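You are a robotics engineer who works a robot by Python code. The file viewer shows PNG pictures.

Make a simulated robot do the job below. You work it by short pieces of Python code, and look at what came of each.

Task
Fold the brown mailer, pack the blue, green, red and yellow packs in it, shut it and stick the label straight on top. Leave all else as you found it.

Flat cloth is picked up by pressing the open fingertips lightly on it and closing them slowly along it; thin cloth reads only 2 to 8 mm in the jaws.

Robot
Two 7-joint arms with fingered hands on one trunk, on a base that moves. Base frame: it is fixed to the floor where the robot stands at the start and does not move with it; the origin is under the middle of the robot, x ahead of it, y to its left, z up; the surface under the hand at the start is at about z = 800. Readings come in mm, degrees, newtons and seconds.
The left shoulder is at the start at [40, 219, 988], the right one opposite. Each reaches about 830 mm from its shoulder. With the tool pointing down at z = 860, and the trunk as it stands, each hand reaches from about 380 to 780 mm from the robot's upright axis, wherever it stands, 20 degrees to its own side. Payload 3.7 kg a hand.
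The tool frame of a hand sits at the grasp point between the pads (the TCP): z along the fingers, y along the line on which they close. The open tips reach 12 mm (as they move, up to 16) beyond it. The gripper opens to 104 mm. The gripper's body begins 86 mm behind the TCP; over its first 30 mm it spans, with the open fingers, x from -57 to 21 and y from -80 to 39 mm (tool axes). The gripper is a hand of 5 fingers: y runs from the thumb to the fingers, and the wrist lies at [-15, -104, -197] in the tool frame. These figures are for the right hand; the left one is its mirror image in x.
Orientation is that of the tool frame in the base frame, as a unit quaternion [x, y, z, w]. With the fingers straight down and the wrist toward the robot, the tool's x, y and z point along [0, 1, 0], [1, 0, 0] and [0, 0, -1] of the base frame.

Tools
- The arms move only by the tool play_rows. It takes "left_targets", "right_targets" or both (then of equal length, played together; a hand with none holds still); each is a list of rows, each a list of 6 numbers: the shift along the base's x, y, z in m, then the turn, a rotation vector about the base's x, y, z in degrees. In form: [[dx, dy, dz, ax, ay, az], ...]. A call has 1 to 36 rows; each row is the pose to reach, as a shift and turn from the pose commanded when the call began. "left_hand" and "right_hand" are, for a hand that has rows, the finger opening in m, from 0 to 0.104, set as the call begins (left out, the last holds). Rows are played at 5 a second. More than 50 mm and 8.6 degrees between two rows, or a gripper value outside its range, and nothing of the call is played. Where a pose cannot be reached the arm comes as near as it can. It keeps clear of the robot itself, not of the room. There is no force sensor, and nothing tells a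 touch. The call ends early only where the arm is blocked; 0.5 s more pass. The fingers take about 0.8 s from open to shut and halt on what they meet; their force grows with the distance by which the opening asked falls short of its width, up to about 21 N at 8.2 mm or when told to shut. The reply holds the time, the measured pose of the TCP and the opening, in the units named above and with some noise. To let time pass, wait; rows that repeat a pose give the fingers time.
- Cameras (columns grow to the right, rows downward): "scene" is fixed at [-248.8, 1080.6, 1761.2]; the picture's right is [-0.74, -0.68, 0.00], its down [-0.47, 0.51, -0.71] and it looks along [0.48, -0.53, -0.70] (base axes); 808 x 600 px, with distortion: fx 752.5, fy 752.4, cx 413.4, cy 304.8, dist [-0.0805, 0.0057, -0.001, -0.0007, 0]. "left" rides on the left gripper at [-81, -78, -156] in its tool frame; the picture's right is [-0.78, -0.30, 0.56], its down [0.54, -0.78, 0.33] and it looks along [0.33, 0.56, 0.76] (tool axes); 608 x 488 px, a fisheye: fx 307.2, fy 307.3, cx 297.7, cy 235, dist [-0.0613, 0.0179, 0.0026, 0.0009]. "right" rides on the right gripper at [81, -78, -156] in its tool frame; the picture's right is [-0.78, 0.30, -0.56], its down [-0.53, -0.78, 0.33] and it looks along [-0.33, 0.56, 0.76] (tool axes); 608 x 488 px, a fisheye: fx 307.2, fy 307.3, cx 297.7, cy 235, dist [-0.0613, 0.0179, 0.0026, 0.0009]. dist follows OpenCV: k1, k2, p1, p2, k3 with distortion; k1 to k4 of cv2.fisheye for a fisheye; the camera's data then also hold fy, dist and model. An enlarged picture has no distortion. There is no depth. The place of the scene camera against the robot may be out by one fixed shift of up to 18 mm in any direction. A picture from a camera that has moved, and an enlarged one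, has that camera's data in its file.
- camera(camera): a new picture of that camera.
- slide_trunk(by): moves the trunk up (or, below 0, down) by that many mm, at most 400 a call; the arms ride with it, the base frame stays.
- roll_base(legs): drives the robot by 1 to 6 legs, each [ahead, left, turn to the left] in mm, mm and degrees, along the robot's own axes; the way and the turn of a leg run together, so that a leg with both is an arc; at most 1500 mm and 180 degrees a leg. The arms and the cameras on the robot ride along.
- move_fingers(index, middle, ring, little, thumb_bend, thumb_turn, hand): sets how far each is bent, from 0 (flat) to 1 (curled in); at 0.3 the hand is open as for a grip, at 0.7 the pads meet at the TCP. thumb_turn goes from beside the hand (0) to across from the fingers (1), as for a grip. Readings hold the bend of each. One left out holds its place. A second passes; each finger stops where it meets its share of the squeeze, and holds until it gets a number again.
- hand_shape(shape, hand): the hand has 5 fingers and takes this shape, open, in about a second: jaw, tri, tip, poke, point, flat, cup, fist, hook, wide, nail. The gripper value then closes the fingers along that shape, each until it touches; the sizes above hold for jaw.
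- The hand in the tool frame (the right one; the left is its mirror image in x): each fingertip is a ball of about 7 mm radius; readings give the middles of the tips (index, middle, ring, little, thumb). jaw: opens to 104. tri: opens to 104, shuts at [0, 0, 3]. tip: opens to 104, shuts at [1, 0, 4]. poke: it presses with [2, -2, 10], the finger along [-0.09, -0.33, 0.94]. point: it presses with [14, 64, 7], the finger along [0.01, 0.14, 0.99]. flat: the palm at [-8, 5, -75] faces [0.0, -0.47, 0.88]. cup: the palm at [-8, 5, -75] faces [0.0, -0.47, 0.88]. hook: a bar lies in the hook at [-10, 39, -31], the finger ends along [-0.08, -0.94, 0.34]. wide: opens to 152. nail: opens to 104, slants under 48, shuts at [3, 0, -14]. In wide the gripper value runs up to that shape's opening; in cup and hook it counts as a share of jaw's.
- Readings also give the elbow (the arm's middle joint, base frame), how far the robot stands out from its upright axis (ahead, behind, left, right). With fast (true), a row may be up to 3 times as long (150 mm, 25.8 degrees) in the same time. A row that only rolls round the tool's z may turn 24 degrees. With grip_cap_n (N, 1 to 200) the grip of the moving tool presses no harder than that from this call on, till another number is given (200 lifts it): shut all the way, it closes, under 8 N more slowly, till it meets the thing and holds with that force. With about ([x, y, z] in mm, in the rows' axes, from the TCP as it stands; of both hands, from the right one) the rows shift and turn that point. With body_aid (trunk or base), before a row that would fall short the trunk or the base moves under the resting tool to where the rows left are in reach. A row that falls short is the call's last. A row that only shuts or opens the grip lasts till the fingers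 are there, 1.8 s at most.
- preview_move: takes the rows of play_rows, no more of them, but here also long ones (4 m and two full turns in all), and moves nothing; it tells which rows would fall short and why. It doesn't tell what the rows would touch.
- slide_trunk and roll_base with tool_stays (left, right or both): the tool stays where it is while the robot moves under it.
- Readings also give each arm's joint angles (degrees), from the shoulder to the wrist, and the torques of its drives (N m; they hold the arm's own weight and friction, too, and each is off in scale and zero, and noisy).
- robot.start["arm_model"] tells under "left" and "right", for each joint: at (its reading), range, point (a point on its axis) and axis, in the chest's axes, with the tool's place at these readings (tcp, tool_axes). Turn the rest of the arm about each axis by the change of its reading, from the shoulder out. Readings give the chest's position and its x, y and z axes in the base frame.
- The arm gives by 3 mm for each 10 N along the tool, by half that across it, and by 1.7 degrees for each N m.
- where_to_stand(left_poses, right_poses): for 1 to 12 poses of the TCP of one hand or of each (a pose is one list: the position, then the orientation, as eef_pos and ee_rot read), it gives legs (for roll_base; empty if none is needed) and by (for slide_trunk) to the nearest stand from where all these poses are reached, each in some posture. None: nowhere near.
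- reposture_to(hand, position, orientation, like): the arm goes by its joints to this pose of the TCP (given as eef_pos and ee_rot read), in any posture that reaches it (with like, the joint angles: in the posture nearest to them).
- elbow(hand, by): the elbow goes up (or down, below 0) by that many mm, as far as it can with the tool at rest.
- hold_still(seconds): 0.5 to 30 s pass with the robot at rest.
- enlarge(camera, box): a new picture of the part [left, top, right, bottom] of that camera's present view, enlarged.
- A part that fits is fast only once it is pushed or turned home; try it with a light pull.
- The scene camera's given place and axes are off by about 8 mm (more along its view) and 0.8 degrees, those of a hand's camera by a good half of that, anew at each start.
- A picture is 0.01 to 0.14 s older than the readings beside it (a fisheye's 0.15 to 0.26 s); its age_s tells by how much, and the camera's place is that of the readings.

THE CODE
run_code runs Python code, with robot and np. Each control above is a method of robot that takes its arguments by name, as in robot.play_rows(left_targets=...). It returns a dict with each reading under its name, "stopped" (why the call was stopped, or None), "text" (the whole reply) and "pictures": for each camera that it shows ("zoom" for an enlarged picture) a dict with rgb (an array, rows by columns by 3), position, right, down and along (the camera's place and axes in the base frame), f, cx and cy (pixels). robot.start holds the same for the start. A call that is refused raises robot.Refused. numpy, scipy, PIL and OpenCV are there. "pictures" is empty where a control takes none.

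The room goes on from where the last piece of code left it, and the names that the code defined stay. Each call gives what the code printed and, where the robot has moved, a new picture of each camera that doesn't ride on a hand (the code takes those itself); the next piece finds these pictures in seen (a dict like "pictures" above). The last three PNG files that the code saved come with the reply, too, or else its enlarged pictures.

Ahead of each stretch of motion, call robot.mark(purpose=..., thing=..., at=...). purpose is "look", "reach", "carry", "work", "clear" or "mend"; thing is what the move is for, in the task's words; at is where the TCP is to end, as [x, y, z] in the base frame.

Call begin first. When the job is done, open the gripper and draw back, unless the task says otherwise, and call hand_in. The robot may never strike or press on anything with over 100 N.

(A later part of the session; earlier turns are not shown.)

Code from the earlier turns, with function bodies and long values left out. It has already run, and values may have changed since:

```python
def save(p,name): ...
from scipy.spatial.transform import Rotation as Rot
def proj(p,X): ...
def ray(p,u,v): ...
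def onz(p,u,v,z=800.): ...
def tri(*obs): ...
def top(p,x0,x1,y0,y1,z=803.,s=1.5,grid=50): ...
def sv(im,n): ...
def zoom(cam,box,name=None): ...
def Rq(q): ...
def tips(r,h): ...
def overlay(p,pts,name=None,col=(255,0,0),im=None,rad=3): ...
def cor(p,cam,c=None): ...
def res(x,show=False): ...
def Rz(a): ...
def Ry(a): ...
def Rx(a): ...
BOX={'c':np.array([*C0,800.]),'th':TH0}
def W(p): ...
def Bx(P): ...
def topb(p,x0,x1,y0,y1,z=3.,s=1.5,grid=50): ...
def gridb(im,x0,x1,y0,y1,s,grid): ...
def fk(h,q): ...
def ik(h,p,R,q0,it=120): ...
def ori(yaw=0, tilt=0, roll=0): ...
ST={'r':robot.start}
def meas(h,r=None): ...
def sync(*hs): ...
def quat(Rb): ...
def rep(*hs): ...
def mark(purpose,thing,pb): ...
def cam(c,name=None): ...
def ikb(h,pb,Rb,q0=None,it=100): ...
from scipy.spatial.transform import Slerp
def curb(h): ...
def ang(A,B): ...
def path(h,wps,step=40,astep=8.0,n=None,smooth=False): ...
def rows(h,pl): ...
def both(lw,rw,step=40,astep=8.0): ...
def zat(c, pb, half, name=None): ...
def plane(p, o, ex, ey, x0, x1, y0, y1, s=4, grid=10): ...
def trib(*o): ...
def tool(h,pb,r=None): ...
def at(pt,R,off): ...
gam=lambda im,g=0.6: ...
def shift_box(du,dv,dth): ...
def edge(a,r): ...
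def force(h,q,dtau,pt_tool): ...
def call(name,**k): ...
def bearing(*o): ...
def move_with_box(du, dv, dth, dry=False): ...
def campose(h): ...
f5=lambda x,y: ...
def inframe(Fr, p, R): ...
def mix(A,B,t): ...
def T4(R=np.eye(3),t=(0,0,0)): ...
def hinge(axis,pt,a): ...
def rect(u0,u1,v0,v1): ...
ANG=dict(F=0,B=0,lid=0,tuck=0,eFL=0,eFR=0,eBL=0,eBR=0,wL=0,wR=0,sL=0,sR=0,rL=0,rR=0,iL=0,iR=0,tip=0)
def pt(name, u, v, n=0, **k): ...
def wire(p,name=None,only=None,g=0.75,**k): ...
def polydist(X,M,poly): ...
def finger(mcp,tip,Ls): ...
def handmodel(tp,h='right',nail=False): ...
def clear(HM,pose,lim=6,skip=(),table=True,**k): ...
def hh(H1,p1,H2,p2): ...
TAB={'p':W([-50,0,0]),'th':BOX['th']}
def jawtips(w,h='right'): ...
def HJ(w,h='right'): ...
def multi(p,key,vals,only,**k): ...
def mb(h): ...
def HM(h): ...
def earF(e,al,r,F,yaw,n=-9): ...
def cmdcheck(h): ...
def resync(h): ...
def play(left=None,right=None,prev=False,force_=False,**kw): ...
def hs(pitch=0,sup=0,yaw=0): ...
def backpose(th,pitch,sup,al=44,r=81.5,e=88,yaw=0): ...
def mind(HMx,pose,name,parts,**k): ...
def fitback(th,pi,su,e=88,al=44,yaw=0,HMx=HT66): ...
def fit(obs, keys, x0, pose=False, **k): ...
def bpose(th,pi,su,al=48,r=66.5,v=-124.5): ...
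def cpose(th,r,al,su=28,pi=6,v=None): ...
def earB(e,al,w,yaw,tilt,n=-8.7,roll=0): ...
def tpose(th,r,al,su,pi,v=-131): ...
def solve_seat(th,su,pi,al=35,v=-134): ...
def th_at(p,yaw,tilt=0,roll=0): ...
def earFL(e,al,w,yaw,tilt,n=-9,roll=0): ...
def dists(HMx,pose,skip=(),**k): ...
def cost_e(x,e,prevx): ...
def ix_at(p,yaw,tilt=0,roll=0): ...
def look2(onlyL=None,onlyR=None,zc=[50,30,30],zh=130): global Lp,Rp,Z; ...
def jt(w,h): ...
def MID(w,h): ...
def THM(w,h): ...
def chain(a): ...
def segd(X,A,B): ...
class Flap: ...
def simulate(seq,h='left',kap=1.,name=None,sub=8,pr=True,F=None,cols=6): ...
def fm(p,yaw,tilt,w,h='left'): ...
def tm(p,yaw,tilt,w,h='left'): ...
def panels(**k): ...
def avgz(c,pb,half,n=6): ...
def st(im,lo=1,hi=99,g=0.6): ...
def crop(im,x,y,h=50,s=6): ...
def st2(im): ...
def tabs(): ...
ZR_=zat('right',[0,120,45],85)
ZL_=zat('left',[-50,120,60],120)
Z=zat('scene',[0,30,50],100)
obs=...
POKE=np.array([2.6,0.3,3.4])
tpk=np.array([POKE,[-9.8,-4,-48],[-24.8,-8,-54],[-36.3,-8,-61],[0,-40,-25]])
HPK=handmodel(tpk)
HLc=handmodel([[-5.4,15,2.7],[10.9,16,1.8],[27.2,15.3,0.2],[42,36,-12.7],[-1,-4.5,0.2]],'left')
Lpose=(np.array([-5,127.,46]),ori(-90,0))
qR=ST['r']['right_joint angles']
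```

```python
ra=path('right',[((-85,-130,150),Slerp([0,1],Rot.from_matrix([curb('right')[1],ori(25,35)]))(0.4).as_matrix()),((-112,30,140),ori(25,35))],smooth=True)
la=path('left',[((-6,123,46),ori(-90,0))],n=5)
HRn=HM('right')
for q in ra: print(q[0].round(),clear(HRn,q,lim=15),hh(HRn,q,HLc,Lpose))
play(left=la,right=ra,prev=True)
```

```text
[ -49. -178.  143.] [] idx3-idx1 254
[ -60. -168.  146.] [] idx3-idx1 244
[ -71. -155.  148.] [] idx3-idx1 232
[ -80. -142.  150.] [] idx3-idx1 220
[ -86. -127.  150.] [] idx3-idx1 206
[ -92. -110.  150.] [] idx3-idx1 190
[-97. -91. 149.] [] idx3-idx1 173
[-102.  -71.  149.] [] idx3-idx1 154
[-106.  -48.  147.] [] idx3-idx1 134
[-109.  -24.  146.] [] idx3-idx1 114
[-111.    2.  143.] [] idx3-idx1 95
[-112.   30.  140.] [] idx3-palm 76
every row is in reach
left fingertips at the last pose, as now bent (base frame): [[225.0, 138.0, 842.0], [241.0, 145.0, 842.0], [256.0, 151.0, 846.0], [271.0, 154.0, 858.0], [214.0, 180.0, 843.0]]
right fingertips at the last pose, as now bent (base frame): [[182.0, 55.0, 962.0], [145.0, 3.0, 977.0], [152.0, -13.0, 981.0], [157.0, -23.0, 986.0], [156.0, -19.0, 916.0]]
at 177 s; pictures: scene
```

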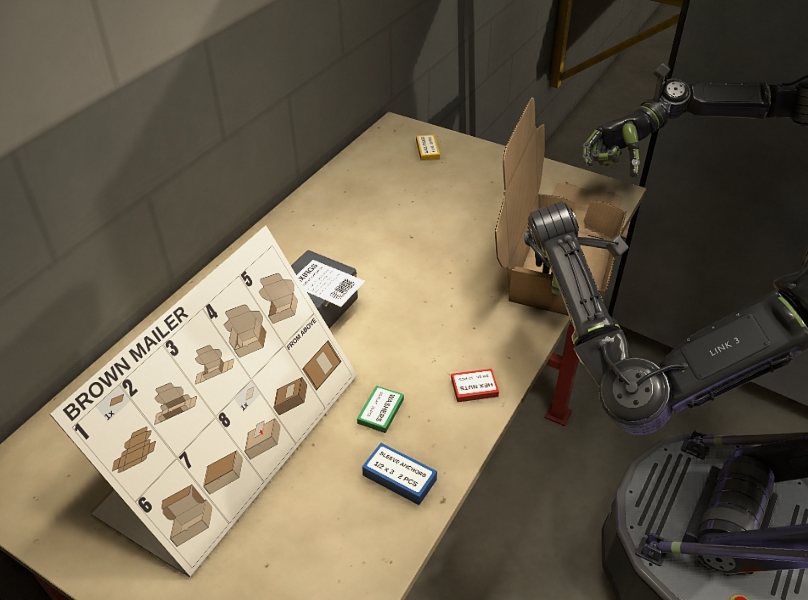

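```python
ra=path('right',[((-62,-120,150),Slerp([0,1],Rot.from_matrix([curb('right')[1],ori(22,36)]))(0.42).as_matrix()),((-92,55,132),ori(22,36))],smooth=True)
print([hh(HRn,q,HLc,Lpose) for q in ra[-3:]],[clear(HRn,q,lim=15) for q in ra])
mark('mend','brown mailer: left inner wall tabs',[-58,119,92])
r=play(left=la,right=ra,lh=0)
r=call('hand_shape',shape='poke',hand='right'); rep(); print(r['right_fingertips'],r['left_fingertips'])
Rp=cor(cam('right'),'right'); Lp=cor(cam('left'),'left'); sv(np.hstack([gam(Lp['rgb'],.7),gam(Rp['rgb'],.7)]),'lr.png')
Z=zat('scene',[0,30,50],100); sv(gam(Z['rgb'],0.7),'c.png')
```

```text
['idx3-idx1 89', 'idx3-idx1 65', 'idx3-palm 45'] [[], [], [], [], [], [], [], [], [], [], [], []]
t 181.2 stopped None
left [ -4.8 119.8  57.5]  err [ 1.2 -3.2 11.5] [-0.9 -0.6 -0.3] w 22.2 jaw bend [0.62, 0.62, 0.63, 0.65, 0.63, 1.0]
   tips [[-11.4, 102.1, 53.7], [6.1, 100.2, 54.7], [23.3, 103.0, 58.3], [38.2, 103.9, 70.1], [-6.1, 132.5, 55.5]]
   q [48.0, 42.0, -46.2, 100.2, 83.4, -74.8, -36.4] tau [5.82, 6.65, 0.33, -1.47, -1.84, -1.4, -0.07] elbow [-173.  447.  180.]
right [-92.9  55.3 130.6]  err [-0.9  0.3 -1.4] [-0.2  0.5  0.1] w 76.1 fingers bend [0.46, 0.93, 0.95, 0.96, 0.36, 1.0]
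   tips [[-62.5, 66.6, 154.5], [-118.1, 34.6, 167.4], [-118.7, 18.2, 169.7], [-118.1, 6.0, 175.9], [-115.8, 12.1, 107.0]]
   q [48.5, 27.9, -77.6, 136.7, -6.7, -74.0, 63.2] tau [10.04, -0.39, 3.73, 3.11, -0.87, 0.48, 0.06] elbow [-302. -313.  147.]
t 182.8 stopped None
left [ -4.8 119.8  57.5]  err [ 1.2 -3.2 11.5] [-0.9 -0.6 -0.3] w 22.2 jaw bend [0.62, 0.62, 0.63, 0.65, 0.63, 1.0]
   tips [[-11.3, 102.0, 53.7], [6.2, 100.2, 54.7], [23.4, 102.9, 58.3], [38.3, 103.9, 70.1], [-6.0, 132.5, 55.5]]
   q [48.0, 42.0, -46.2, 100.2, 83.4, -74.8, -36.4] tau [5.96, 6.25, 0.57, -1.31, -1.83, -1.38, -0.08] elbow [-173.  447.  180.]
right [-92.7  55.4 130.5]  err [-0.7  0.4 -1.5] [-0.2  0.5  0.1] w 0.1 poke bend [0.7, 0.9, 0.92, 0.93, 1.0, 0.96]
   tips [[-88.7, 59.4, 129.9], [-113.0, 36.5, 161.9], [-115.7, 18.2, 167.5], [-115.5, 4.0, 172.1], [-116.8, 56.4, 162.3]]
   q [48.4, 27.9, -77.6, 136.7, -6.7, -73.9, 63.2] tau [10.03, -0.18, 4.13, 3.48, -0.9, 0.34, -0.02] elbow [-302. -313.  147.]
[[2.3, 3.9, 3.5], [-9.8, -2.9, -40.6], [-25.8, -7.2, -50.6], [-39.0, -8.8, -57.3], [10.0, 0.6, -38.6]] [[-6.5, 17.7, 4.0], [11.0, 19.5, 3.2], [28.2, 16.7, -0.2], [43.3, 15.9, -11.9], [-1.3, -12.7, 1.8]]
at 183 s; pictures: scene, lr.png, c.png
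```

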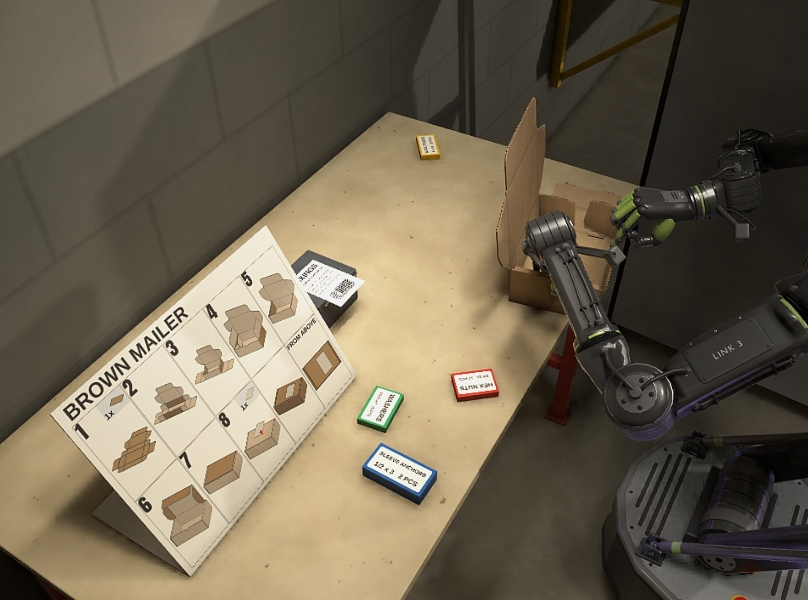

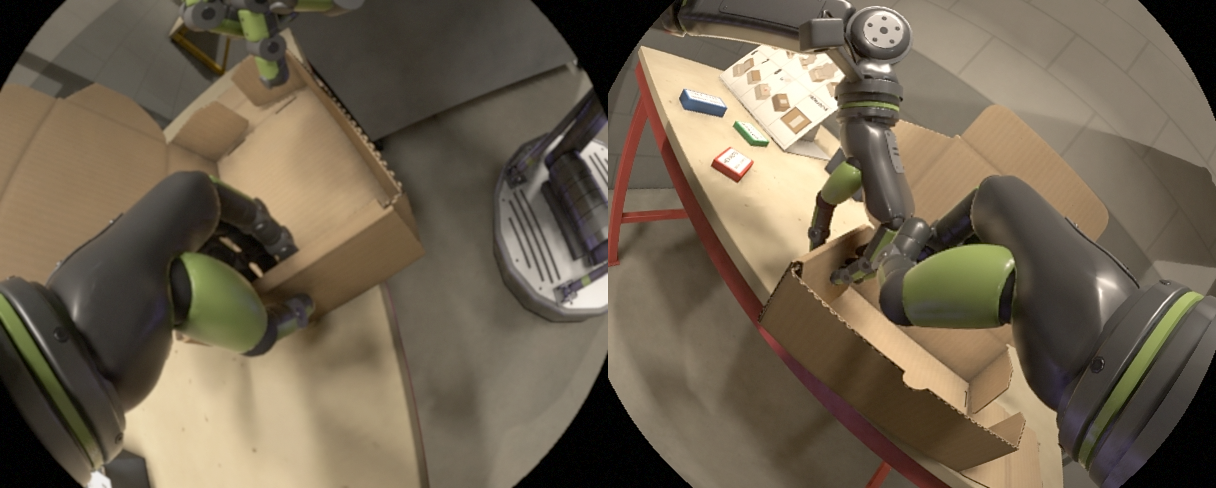

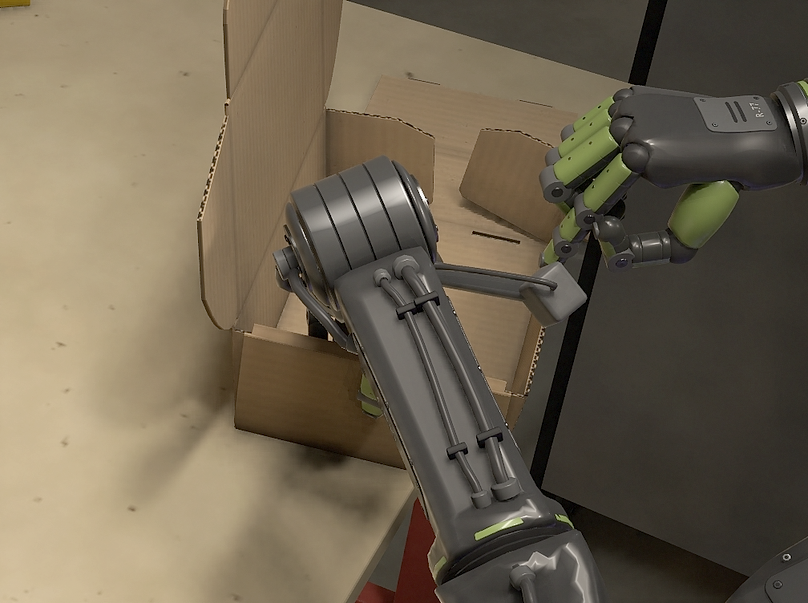

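```python
la=[((-6,121.5,w),ori(-90,0)) for w in (52,57,58,58,58,58)]
r=play(left=la); print(r['left_fingertips'])
ZR_=zat('right',[-40,115,30],60); sv(st(ZR_['rgb'],g=.55),'a.png')
```

```text
t 184.8 stopped None
left [ -4.3 122.5  57.4]  err [ 1.7  1.  -0.6] [ 0.1 -0.2  0.1] w 20.3 jaw bend [0.62, 0.62, 0.63, 0.65, 0.64, 1.0]
   tips [[-9.2, 105.1, 53.3], [7.0, 104.1, 53.9], [23.9, 105.8, 57.7], [39.0, 106.6, 69.5], [-5.6, 135.2, 55.6]]
   q [48.6, 41.9, -46.4, 100.5, 83.2, -75.9, -35.1] tau [14.58, 2.51, 5.93, 2.97, 0.34, 0.78, 0.11] elbow [-171.  445.  180.]
[[-5.0, 17.4, 4.1], [11.2, 18.4, 3.5], [28.2, 16.7, -0.2], [43.3, 15.9, -11.9], [-1.3, -12.7, 1.8]]
at 185 s; pictures: scene, a.png
```

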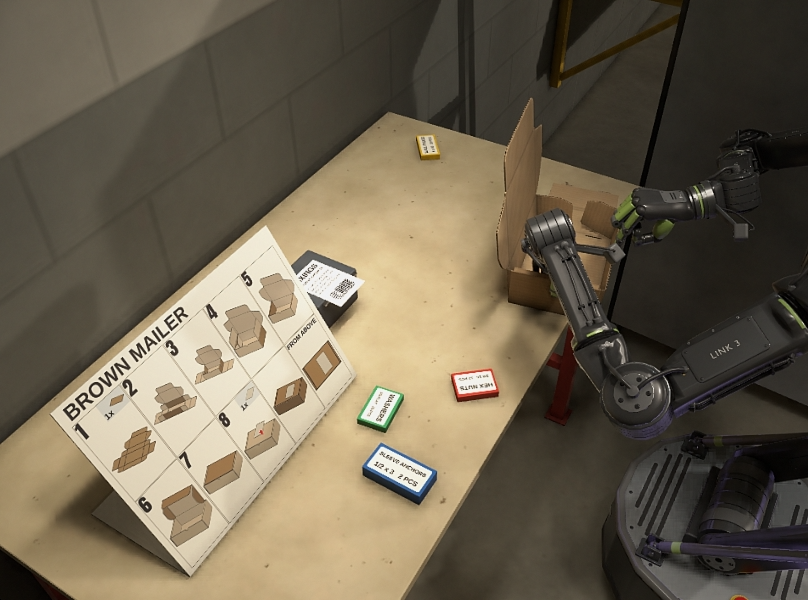

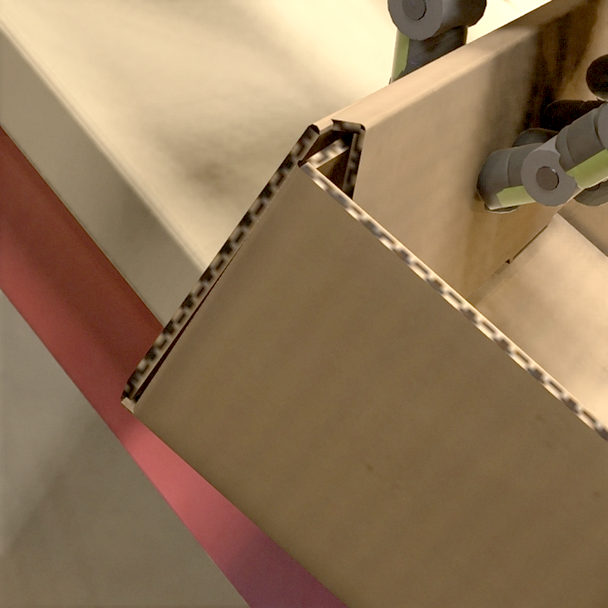

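```python
la=[((-6,v,w),ori(-90,0)) for v,w in ((117,46),(115.5,36),(115,29))]
mark('mend','brown mailer: left inner wall tabs',[-6,122,29])
r=play(left=la,lh=34)
ZR_=zat('right',[-40,115,30],60); a=st(ZR_['rgb'],g=.55)
la=[((-6,v,29),ori(-90,0)) for v in (118,120,122,122,122,122,122,122)]
r=play(left=la,lh=0); print(r['left_fingertips'])
ZR_=zat('right',[-40,115,30],60); sv(np.hstack([a,st(ZR_['rgb'],g=.55)]),'a.png')
```

```text
t 185.9 stopped None
left [ -4.8 115.9  28.8]  err [ 1.2  0.9 -0.2] [ 0.1 -0.2  0.1] w 38.6 jaw bend [0.54, 0.53, 0.55, 0.57, 0.56, 1.0]
   tips [[-10.0, 87.9, 25.2], [6.1, 86.5, 24.8], [22.3, 89.3, 28.6], [38.6, 89.8, 40.9], [-5.0, 142.6, 25.9]]
   q [46.3, 40.6, -47.7, 98.6, 81.0, -73.1, -36.9] tau [13.38, 3.66, 5.81, 2.59, 0.28, 0.5, -0.01] elbow [-174.  441.  170.]
t 188.0 stopped None
left [ -4.  122.9  27.5]  err [ 2.   0.9 -1.5] [ 0.2 -0.2  0.1] w 24.4 jaw bend [0.6, 0.6, 0.62, 0.63, 0.62, 1.0]
   tips [[-9.7, 102.4, 23.5], [7.1, 102.5, 24.0], [23.2, 103.6, 29.3], [38.5, 103.8, 39.1], [-5.4, 135.6, 25.2]]
   q [45.9, 41.5, -47.4, 98.8, 81.5, -73.2, -37.6] tau [14.76, 2.67, 6.46, 3.39, 0.43, 0.78, 0.1] elbow [-177.  448.  174.]
[[-5.7, 20.5, 3.9], [11.1, 20.4, 3.5], [27.2, 19.3, -1.8], [42.5, 19.1, -11.6], [-1.4, -12.7, 2.3]]
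at 188 s; pictures: scene, a.png
```

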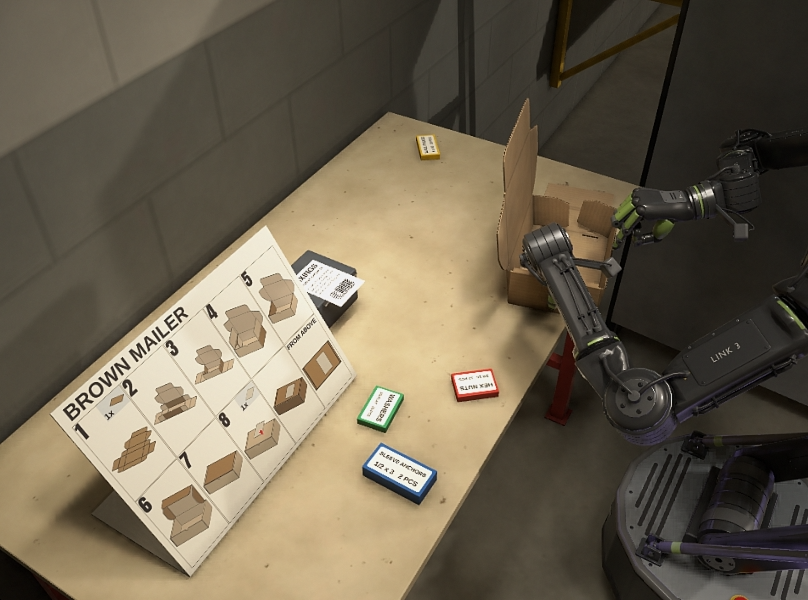

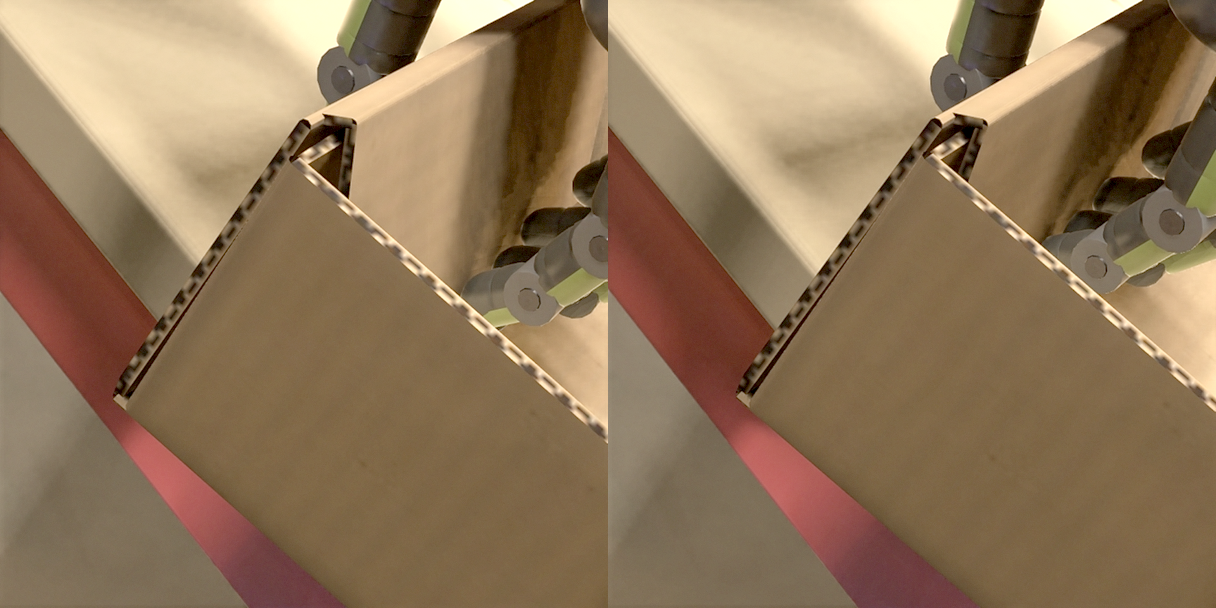

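```python
ZR_=zat('right',[0,40,30],150); ZL_=zat('left',[-50,100,50],150); Z=zat('scene',[0,0,50],110)
sv(np.hstack([wire(ZL_,only=['floor','F','B','sL']),wire(ZR_,only=['floor','F','B','sL','sR','iR'])]),'a.png'); wire(Z,'c.png',only=['floor','F','B','sL','sR','iR'])
def edge_u(v):
    t=Rz(TAB['th'])@[0,1,0]; a=Bx(TAB['p']); b=Bx(TAB['p']+t); return a[0]+(b[0]-a[0])*(v-a[1])/(b[1]-a[1])
print([round(edge_u(v),1) for v in (-280,-125,0,120,280)])
```

```text
[np.float64(-110.9), np.float64(-84.4), np.float64(-63.0), np.float64(-42.5), np.float64(-15.2)]
at 188 s; pictures: a.png, c.png
```

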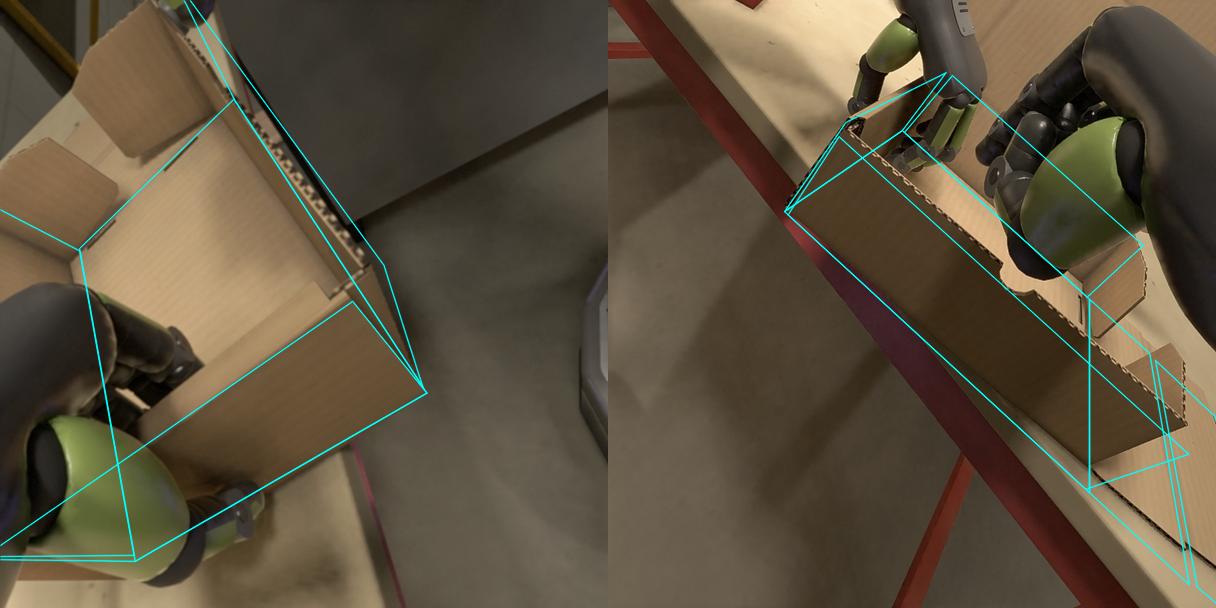

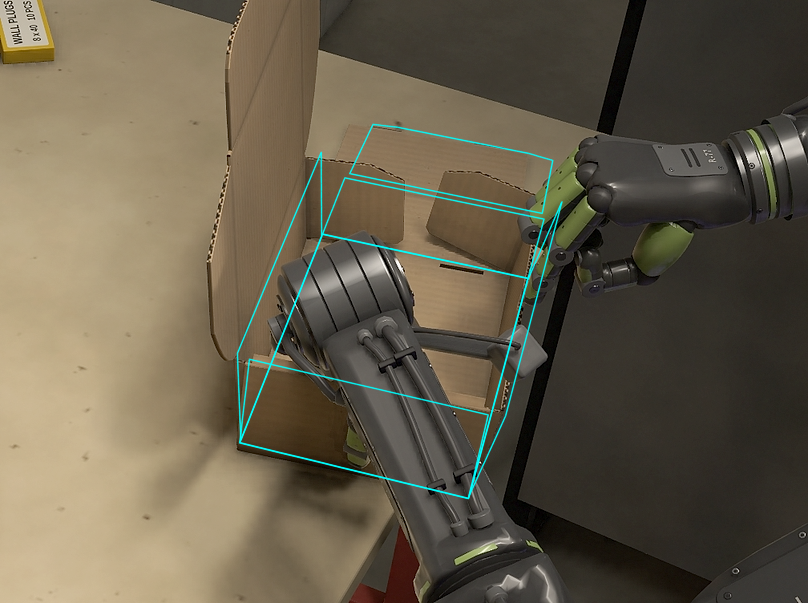

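```python
obs=[(ZL_,'sL',-81,125.5,427,393),(ZL_,'F',-157,122.5,368,264),(ZL_,'sL',-81,204,347,287),(ZL_,'floor',78,-121,72,262),
(ZR_,'F',-80,122.5,181,213),(ZR_,'F',-80,-122.5,487,462),(ZR_,'F',-157,-122.5,578,424),(ZR_,'F',-157,122.5,239,129),
(Z,'sL',81,125.5,237,448),(Z,'iR',74,-285.5,348,127),(Z,'B',157,-122.5,306,157)]
x=fit(obs,['sL','F','B'],[89,84,84],pose=True)
shift_box(*x[-3:]); ANG.update(sL=x[0],F=x[1],B=x[2],rL=55,iL=110)
print(curb('left'),mb('left')[0])
B0=dict(BOX); th1=2.0
piv=W([edge_u(0),0,0]); c1=piv+Rz(th1)@[62,0,0]; B1={'c':c1,'th':th1}; print(B0,B1)
def tobox(Bn,Bo,q):  # pose given in frame Bn, expressed in frame Bo
    P=Bn['c']+Rz(Bn['th'])@q[0]; return (Rz(Bo['th']).T@(P-Bo['c']),Rz(Bn['th']-Bo['th'])@q[1])
HPK=handmodel(ST['r']['right_fingertips']); POKE=np.array(ST['r']['right_fingertips'][0]); HLc=HM('left'); Lp_=curb('left'); qR=ST['r']['right_joint angles']
for yaw in (20,30,40):
    for tilt in (28,36,44):
        q=at([-58,120,91],ori(yaw,tilt),POKE); q1=tobox(B1,B0,q); k=ikb('right',q1[0],q1[1],qR)
        print(yaw,tilt,hh(HPK,q,HLc,Lp_),clear(HPK,q,lim=8,skip=('rL','iL','sL','eFL')),k[0],k[1],k[3],k[4])
q1=tobox(B1,B0,Lp_); print(ikb('left',q1[0],q1[1],ST['r']['left_joint angles']))
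```

```text
{'sL': np.float64(91.4), 'F': np.float64(84.3), 'B': np.float64(84.7), 'du': np.float64(6.3), 'dv': np.float64(3.1), 'dth': np.float64(2.6)} [ 0.2 -1.3 -0.1  1.9  0.1 -0.  -0.   2.8  0.5  0.8 -7.6  3.7 -2.1 -0.
 -1.3  3.4 -2.1 -0.1 -0.2 -2.8  0.1 -2.1  0.6  0.3  0.8]
{'c': array([278.66217991,  51.95840475, 800.        ]), 'th': np.float64(25.068521194762937)}
(array([ -6.83287101, 119.3589752 ,  29.        ]), array([[ 0.99894287, -0.04596903,  0.        ],
       [-0.04596903, -0.99894287,  0.        ],
       [ 0.        ,  0.        , -1.        ]])) [ -4.78759812 120.1919877   27.5       ]
{'c': array([278.66217991,  51.95840475, 800.        ]), 'th': np.float64(25.068521194762937)} {'c': array([277.7224669 ,  24.69888106, 800.        ]), 'th': 2.0}
20 28 mid1-palm 11 [] [ 35.  -3. -67. 109. -23. -89.  55.] 0.0 20 [-310. -136.   82.]
20 36 mid1-palm 18 [] [ 28.  -2. -66. 109. -35. -80.  55.] 0.0 21 [-342. -131.   60.]
20 44 mid1-palm 24 [] [ 24.  -1. -68. 108. -46. -73.  59.] 0.0 22 [-364. -134.   49.]
30 28 mid1-palm 10 [] [ 43.   6. -71. 112. -10. -82.  58.] 0.0 29 [-290. -188.  107.]
30 36 ring1-palm 16 [] [ 34.   6. -69. 113. -23. -74.  56.] 0.0 29 [-325. -181.   77.]
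30 44 ring1-palm 21 [] [ 29.   7. -69. 112. -35. -66.  60.] 0.0 30 [-351. -182.   62.]
40 28 ring1-palm 7 [] [ 48.  12. -73. 114.  -0. -72.  57.] 0.0 30 [-283. -226.  129.]
40 36 ring1-palm 12 [] [ 40.  13. -71. 115. -13. -65.  56.] 0.0 29 [-314. -224.  100.]
40 44 ring1-palm 16 [] [ 34.  14. -71. 114. -26. -57.  60.] 0.0 30 [-341. -224.   81.]
(array([ 63.,  32., -64.,  75.,  99., -78., -67.]), np.float64(0.0), np.float64(0.0), 37, array([-112.,  391.,  216.]))
at 188 s; pictures: none, as the robot has not moved
```

```python
N=9; Lrel=(Lp_[0]+[0,0,-0.5],Lp_[1]); la=[]; ra=[]
Rt=at([-62,116,110],ori(28,30),POKE); R0=curb('right'); R1=tobox(B1,B0,Rt); sl=Slerp([0,1],Rot.from_matrix([R0[1],R1[1]]))
for t in np.arange(1,N+1)/N:
    s=t*t*(3-2*t); Bt={'c':B0['c']+(B1['c']-B0['c'])*s,'th':B0['th']+(B1['th']-B0['th'])*s}
    la.append(tobox(Bt,B0,Lrel)); s2=s**1.5; q=(R0[0]+(R1[0]-R0[0])*s2,sl(s2).as_matrix()); ra.append(q)
    qq=tobox(B0,Bt,q); print(la[-1][0].round(),q[0].round(),hh(HPK,qq,HLc,Lrel),clear(HPK,qq,lim=12))
robot.mark(purpose='work',thing='brown mailer: turn it so the right flap overhangs',at=[round(float(a),1) for a in W(la[-1][0])])
r=play(left=la,right=ra)
BOX.update(c=B1['c'].copy(),th=B1['th']); rep()
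ZR_=zat('right',[0,40,30],150); ZL_=zat('left',[-50,100,50],150); Z=zat('scene',[0,0,50],110)
sv(np.hstack([wire(ZL_,only=['floor','F','B','sL']),wire(ZR_,only=['floor','F','B','sL','sR','iR'])]),'a.png'); wire(Z,'c.png',only=['floor','F','B','sL','sR','iR'])
```

```text
[ -6. 119.  28.] [-95.  57. 132.] idx3-palm 66 []
[ -2. 116.  28.] [-93.  59. 131.] idx3-palm 65 []
[  2. 113.  28.] [-87.  63. 129.] idx3-palm 59 []
[  8. 109.  28.] [-77.  69. 127.] idx3-palm 51 []
[ 14. 104.  28.] [-65.  78. 123.] idx3-palm 41 []
[19. 98. 28.] [-51.  87. 119.] idx3-palm 32 []
[24. 93. 28.] [-39.  96. 116.] idx3-palm 27 []
[27. 90. 28.] [-29. 102. 113.] idx3-palm 26 []
[28. 88. 28.] [-26. 105. 112.] idx3-palm 26 []
t 190.3 stopped None
left [29.9 90.8 28.1]  err [ 1.9  2.6 -0.4] [0.  0.  0.1] w 21.7 jaw bend [0.6, 0.62, 0.63, 0.63, 0.64, 1.0]
   tips [[15.9, 74.8, 24.2], [32.1, 68.5, 25.2], [46.5, 64.1, 27.8], [60.0, 55.2, 39.7], [34.2, 102.9, 25.8]]
   q [56.1, 28.6, -50.8, 75.2, 89.7, -85.8, -66.6] tau [17.4, 0.96, 5.85, 3.67, 0.76, 0.3, 0.04] elbow [-123.  381.  185.]
right [-25.8 105.4 110.6]  err [-0.1  0.8 -1.4] [0.1 0.4 0.1] w 0.1 poke bend [0.71, 0.93, 0.95, 0.96, 1.0, 1.0]
   tips [[-24.1, 107.5, 108.6], [-51.5, 94.8, 149.0], [-57.2, 77.1, 154.8], [-59.9, 64.3, 160.5], [-49.2, 109.2, 145.2]]
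   q [50.2, 6.8, -76.2, 115.1, -8.4, -87.4, 65.2] tau [11.67, -2.19, 4.15, 3.55, -0.89, 0.42, 0.09] elbow [-268. -200.  136.]
t 190.3 stopped None
left [ -6.2 122.5  28.1]  err [ 0.7  3.1 -0.4] [0.  0.  0.1] w 21.7 jaw bend [0.6, 0.62, 0.63, 0.63, 0.64, 1.0]
   tips [[-12.8, 102.3, 24.2], [4.6, 102.8, 25.2], [19.6, 104.4, 27.8], [35.4, 101.5, 39.7], [-7.0, 135.2, 25.8]]
   q [56.1, 28.6, -50.8, 75.2, 89.7, -85.8, -66.6] tau [17.4, 0.96, 5.85, 3.67, 0.76, 0.3, 0.04] elbow [-261.  329.  185.]
right [-63.2 114.1 110.6]  err [-0.3  0.7 -1.4] [-0.1  0.4  0.1] w 0.1 poke bend [0.71, 0.93, 0.95, 0.96, 1.0, 1.0]
   tips [[-62.4, 116.7, 108.6], [-82.7, 94.2, 149.0], [-81.0, 75.7, 154.8], [-78.4, 62.9, 160.5], [-86.2, 108.4, 145.2]]
   q [50.2, 6.8, -76.2, 115.1, -8.4, -87.4, 65.2] tau [11.67, -2.19, 4.15, 3.55, -0.89, 0.42, 0.09] elbow [-166. -261.  136.]
at 190 s; pictures: scene, a.png, c.png
```

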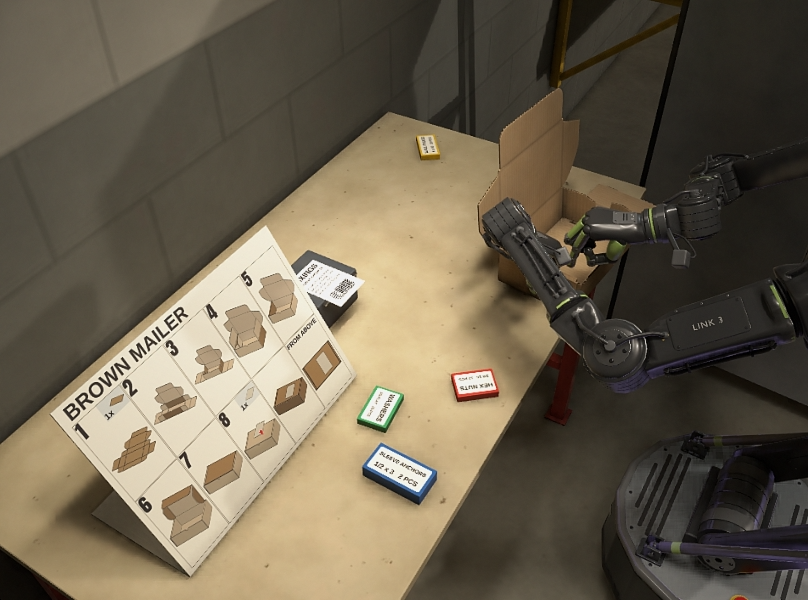

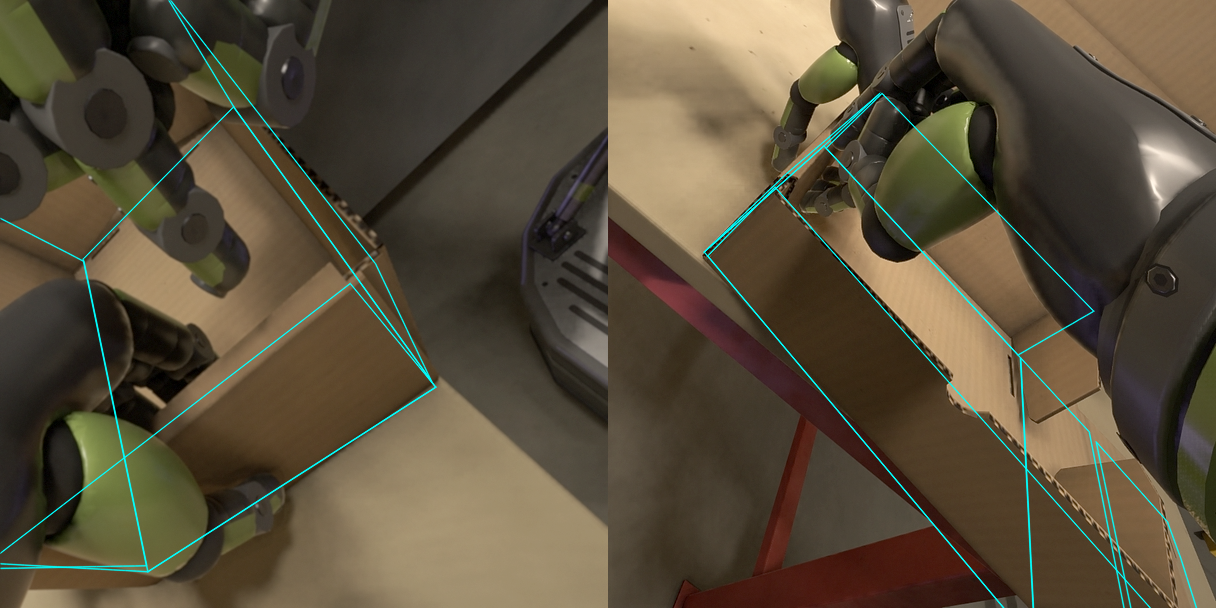

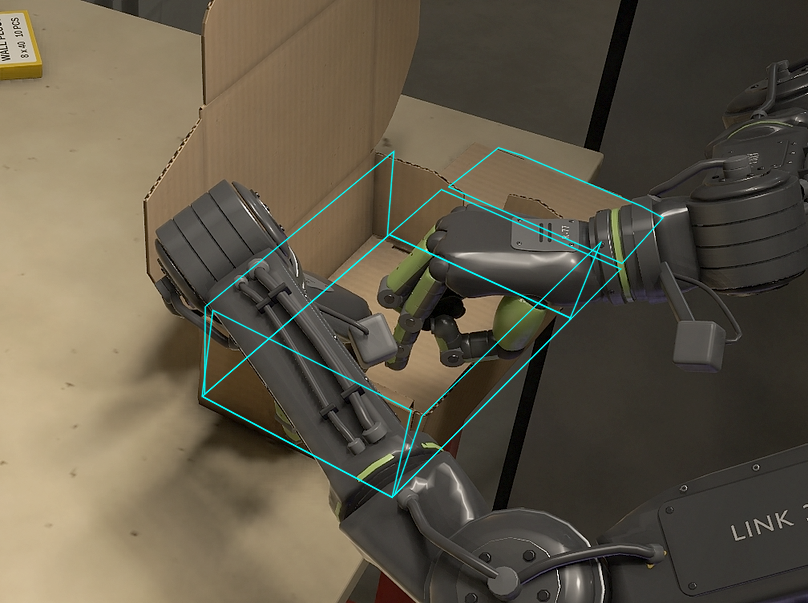

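```python
obs=[(ZL_,'sL',-81,125.5,437,379),(ZL_,'F',-157,122.5,383,252),(ZL_,'sL',-81,204,360,272),
(ZR_,'F',-80,122.5,99,254),(ZR_,'F',-157,122.5,169,191),(ZR_,'floor',78,-121,403,340),
(Z,'sL',81,125.5,198,400),(Z,'B',157,-122.5,377,153)]
x=fit(obs,['sL','F','B'],[89,84,84],pose=True)
shift_box(*x[-3:]); ANG.update(sL=90,F=x[1],B=x[2],rL=55,iL=112); rep()
A=zat('left',[-65,120,85],50); Bq=zat('right',[-70,120,85],35)
sv(np.hstack([wire(A,only=['rL','F']),wire(Bq,only=['rL','F'])]),'a.png')
sv(np.hstack([st(A['rgb'],g=.7),st(Bq['rgb'],g=.6)]),'b.png')
```

```text
{'sL': np.float64(91.0), 'F': np.float64(83.5), 'B': np.float64(84.2), 'du': np.float64(4.0), 'dv': np.float64(2.5), 'dth': np.float64(2.6)} [ 1.4  0.3 -0.7  0.4 -0.5  0.4  0.1  2.9 -1.6  0.4 -0.2  0.1 -0.7  0.1
  0.3 -2.6  0.4  0.3  0.8]
{'c': array([281.63074972,  27.33814   , 800.        ]), 'th': np.float64(4.557394856136586)}
t 190.3 stopped None
left [ -4.8 120.3  28.1]  err [ 0.8  3.1 -0.4] [0.  0.  0.1] w 21.7 jaw bend [0.6, 0.62, 0.63, 0.63, 0.64, 1.0]
   tips [[-12.3, 100.4, 24.2], [5.1, 100.2, 25.2], [20.1, 101.1, 27.8], [35.8, 97.5, 39.7], [-5.0, 133.1, 25.8]]
   q [56.1, 28.6, -50.8, 75.2, 89.7, -85.8, -66.6] tau [17.4, 0.96, 5.85, 3.67, 0.76, 0.3, 0.04] elbow [-250.  338.  185.]
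right [-62.1 114.5 110.6]  err [-0.3  0.7 -1.4] [-0.1  0.4  0.1] w 0.1 poke bend [0.71, 0.93, 0.95, 0.96, 1.0, 1.0]
   tips [[-61.2, 117.0, 108.6], [-82.5, 95.5, 149.0], [-81.6, 76.9, 154.8], [-79.6, 64.0, 160.5], [-85.4, 109.8, 145.2]]
   q [50.2, 6.8, -76.2, 115.1, -8.4, -87.4, 65.2] tau [11.67, -2.19, 4.15, 3.55, -0.89, 0.42, 0.09] elbow [-182. -256.  136.]
at 190 s; pictures: a.png, b.png
```

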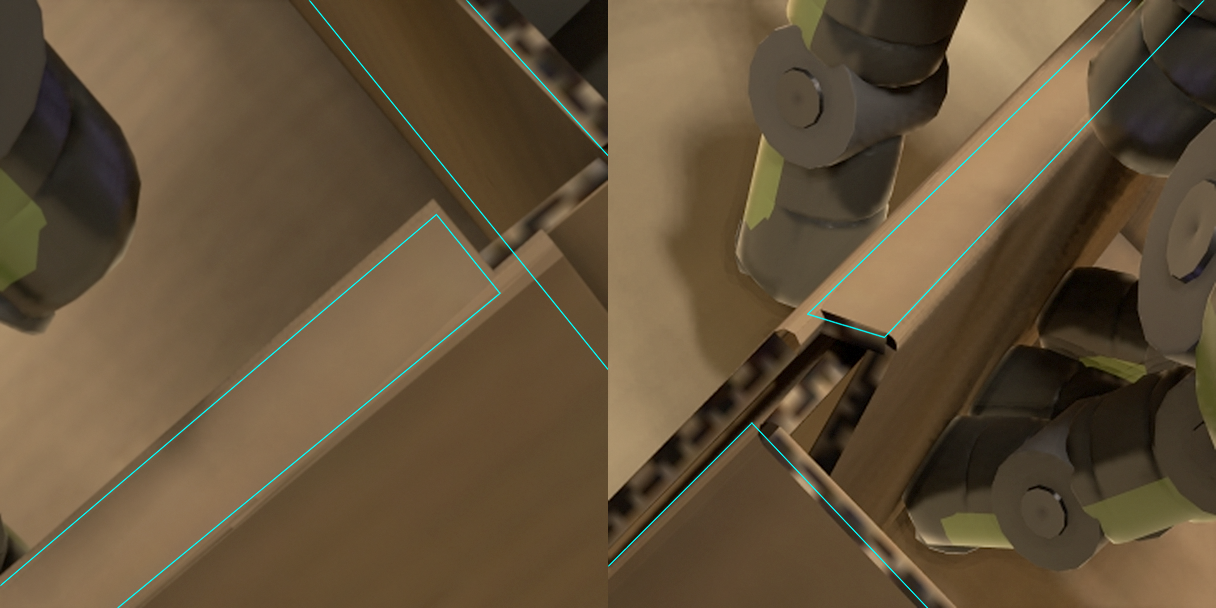

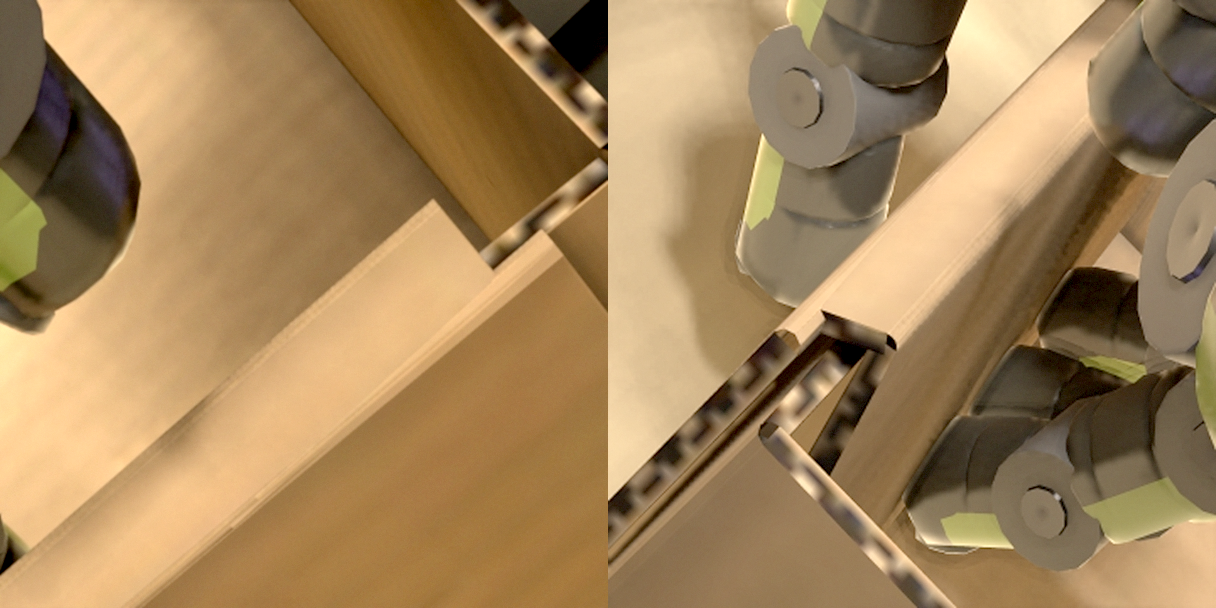

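```python
def pk(v,w,u=-59): return at([u,v,w],ori(25.5,30),POKE)
ra=[pk(118.5,100),pk(119,93),pk(119,89),pk(119,86),pk(119,84),pk(119,84)]
print(hh(HPK,ra[-1],HM('left'),mb('left')))
mark('work','brown mailer: left rim',ra[-1][0])
r=play(right=ra); rep('left'); print(r['right_fingertips'],r['left_fingertips'])
def rimv():
    global A,Bq
    A=zat('left',[-65,120,85],50); Bq=zat('right',[-70,120,80],35)
    sv(np.hstack([st(A['rgb'],g=.7),st(Bq['rgb'],g=.6)]),'b.png')
rimv()
```

```text
ring1-palm 12
t 192.0 stopped None
right [-58.1 116.9  91.3]  err [1.8 0.5 5.3] [ 0.4 -0.2  0.3] w 0.1 poke bend [0.7, 0.93, 0.95, 0.96, 1.0, 1.0]
   tips [[-57.2, 119.5, 89.3], [-78.8, 97.6, 129.3], [-77.9, 79.0, 135.0], [-75.9, 66.0, 140.6], [-81.1, 112.2, 125.7]]
   q [48.1, 7.3, -77.6, 113.0, -11.4, -84.0, 66.6] tau [7.85, -1.37, 1.01, 0.29, 0.77, -0.2, -0.08] elbow [-191. -258.  124.]
t 192.0 stopped None
left [ -5.1 120.3  27.8]  err [ 0.5  3.1 -0.7] [0.  0.  0.2] w 21.3 jaw bend [0.61, 0.62, 0.64, 0.63, 0.64, 1.0]
   tips [[-12.2, 102.1, 23.7], [3.6, 101.4, 24.3], [20.7, 102.7, 29.6], [35.6, 97.6, 39.4], [-5.4, 133.1, 25.5]]
   q [56.1, 28.5, -50.8, 74.8, 89.7, -85.8, -66.7] tau [17.66, 0.41, 6.05, 4.24, 0.99, 0.26, 0.07] elbow [-249.  334.  187.]
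[[1.9, 0.7, 2.7], [-8.3, -4.1, -46.5], [-25.4, -7.5, -55.1], [-37.9, -7.9, -62.0], [5.9, -2.3, -41.1]] [[-5.5, 18.8, 4.1], [10.3, 18.1, 3.5], [27.2, 15.3, -1.8], [42.5, 19.1, -11.6], [-1.4, -12.7, 2.3]]
at 192 s; pictures: scene, b.png
```

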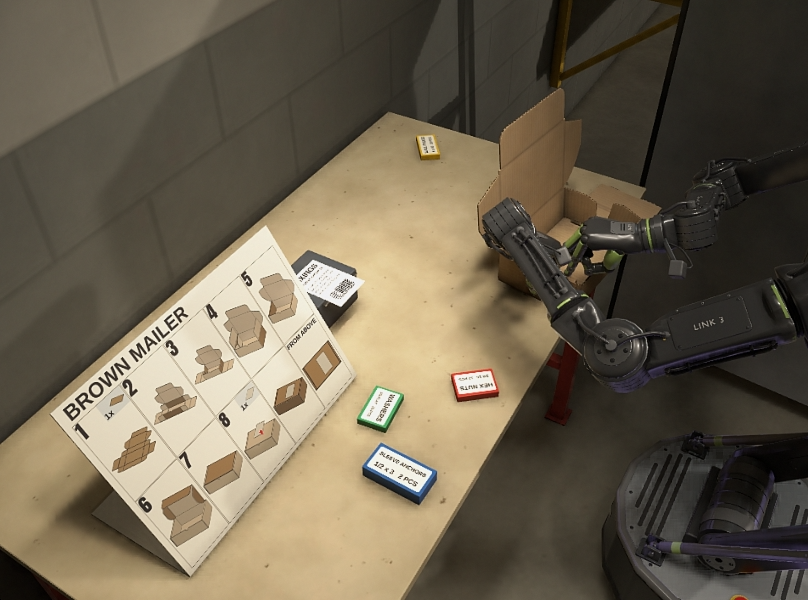

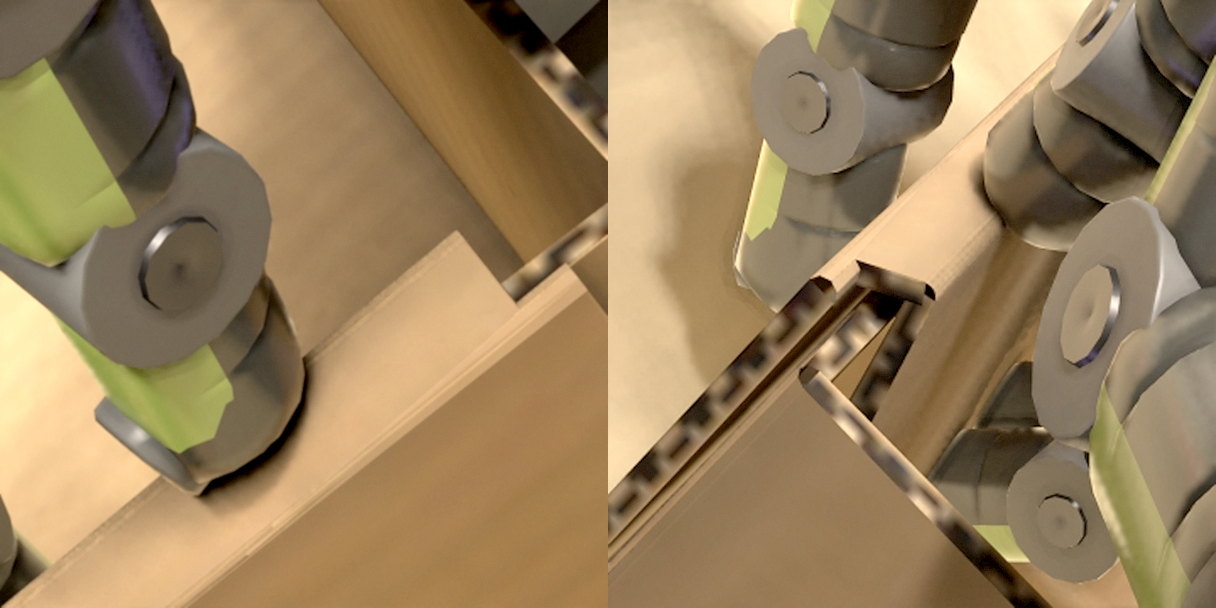

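```python
ra=[pk(119,w,-60) for w in (81,78.5,78,78)]
r=play(right=ra); rep('left'); print(r['right_fingertips'],r['left_fingertips'])
rimv()
sv(np.hstack([multi(A,'rL',[55,90],['rL']),multi(Bq,'rL',[55,90],['rL'])]),'a.png')
```

```text
t 192.9 stopped None
right [-60.  117.9  90.3]  err [ 1.   1.5 10.3] [ 0.7 -0.5  0.2] w 0.1 poke bend [0.7, 0.93, 0.95, 0.96, 1.0, 1.0]
   tips [[-59.0, 120.5, 88.4], [-80.8, 98.3, 128.1], [-80.0, 79.7, 133.6], [-78.0, 66.7, 139.2], [-83.1, 113.0, 124.5]]
   q [48.5, 7.6, -78.6, 112.8, -11.9, -83.7, 67.8] tau [3.06, 1.12, -1.16, -1.18, 2.26, -0.7, -0.19] elbow [-188. -256.  126.]
t 192.9 stopped None
left [ -4.8 119.1  27.5]  err [ 0.8  1.9 -1. ] [0.  0.  0.2] w 21.1 jaw bend [0.61, 0.62, 0.64, 0.63, 0.64, 1.0]
   tips [[-11.9, 100.9, 23.4], [3.9, 100.2, 24.0], [21.0, 101.5, 29.3], [35.9, 96.4, 39.1], [-3.4, 131.6, 25.4]]
   q [56.0, 28.6, -50.8, 74.8, 89.7, -85.7, -66.8] tau [18.0, -0.6, 5.77, 3.99, 1.25, 0.35, -0.01] elbow [-249.  338.  183.]
[[1.9, 0.7, 2.7], [-8.3, -4.1, -46.5], [-25.4, -7.5, -55.1], [-37.9, -7.9, -62.0], [5.9, -2.3, -41.1]] [[-5.5, 18.8, 4.1], [10.3, 18.1, 3.5], [27.2, 15.3, -1.8], [42.5, 19.1, -11.6], [0.3, -12.6, 2.1]]
at 193 s; pictures: scene, b.png, a.png
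```

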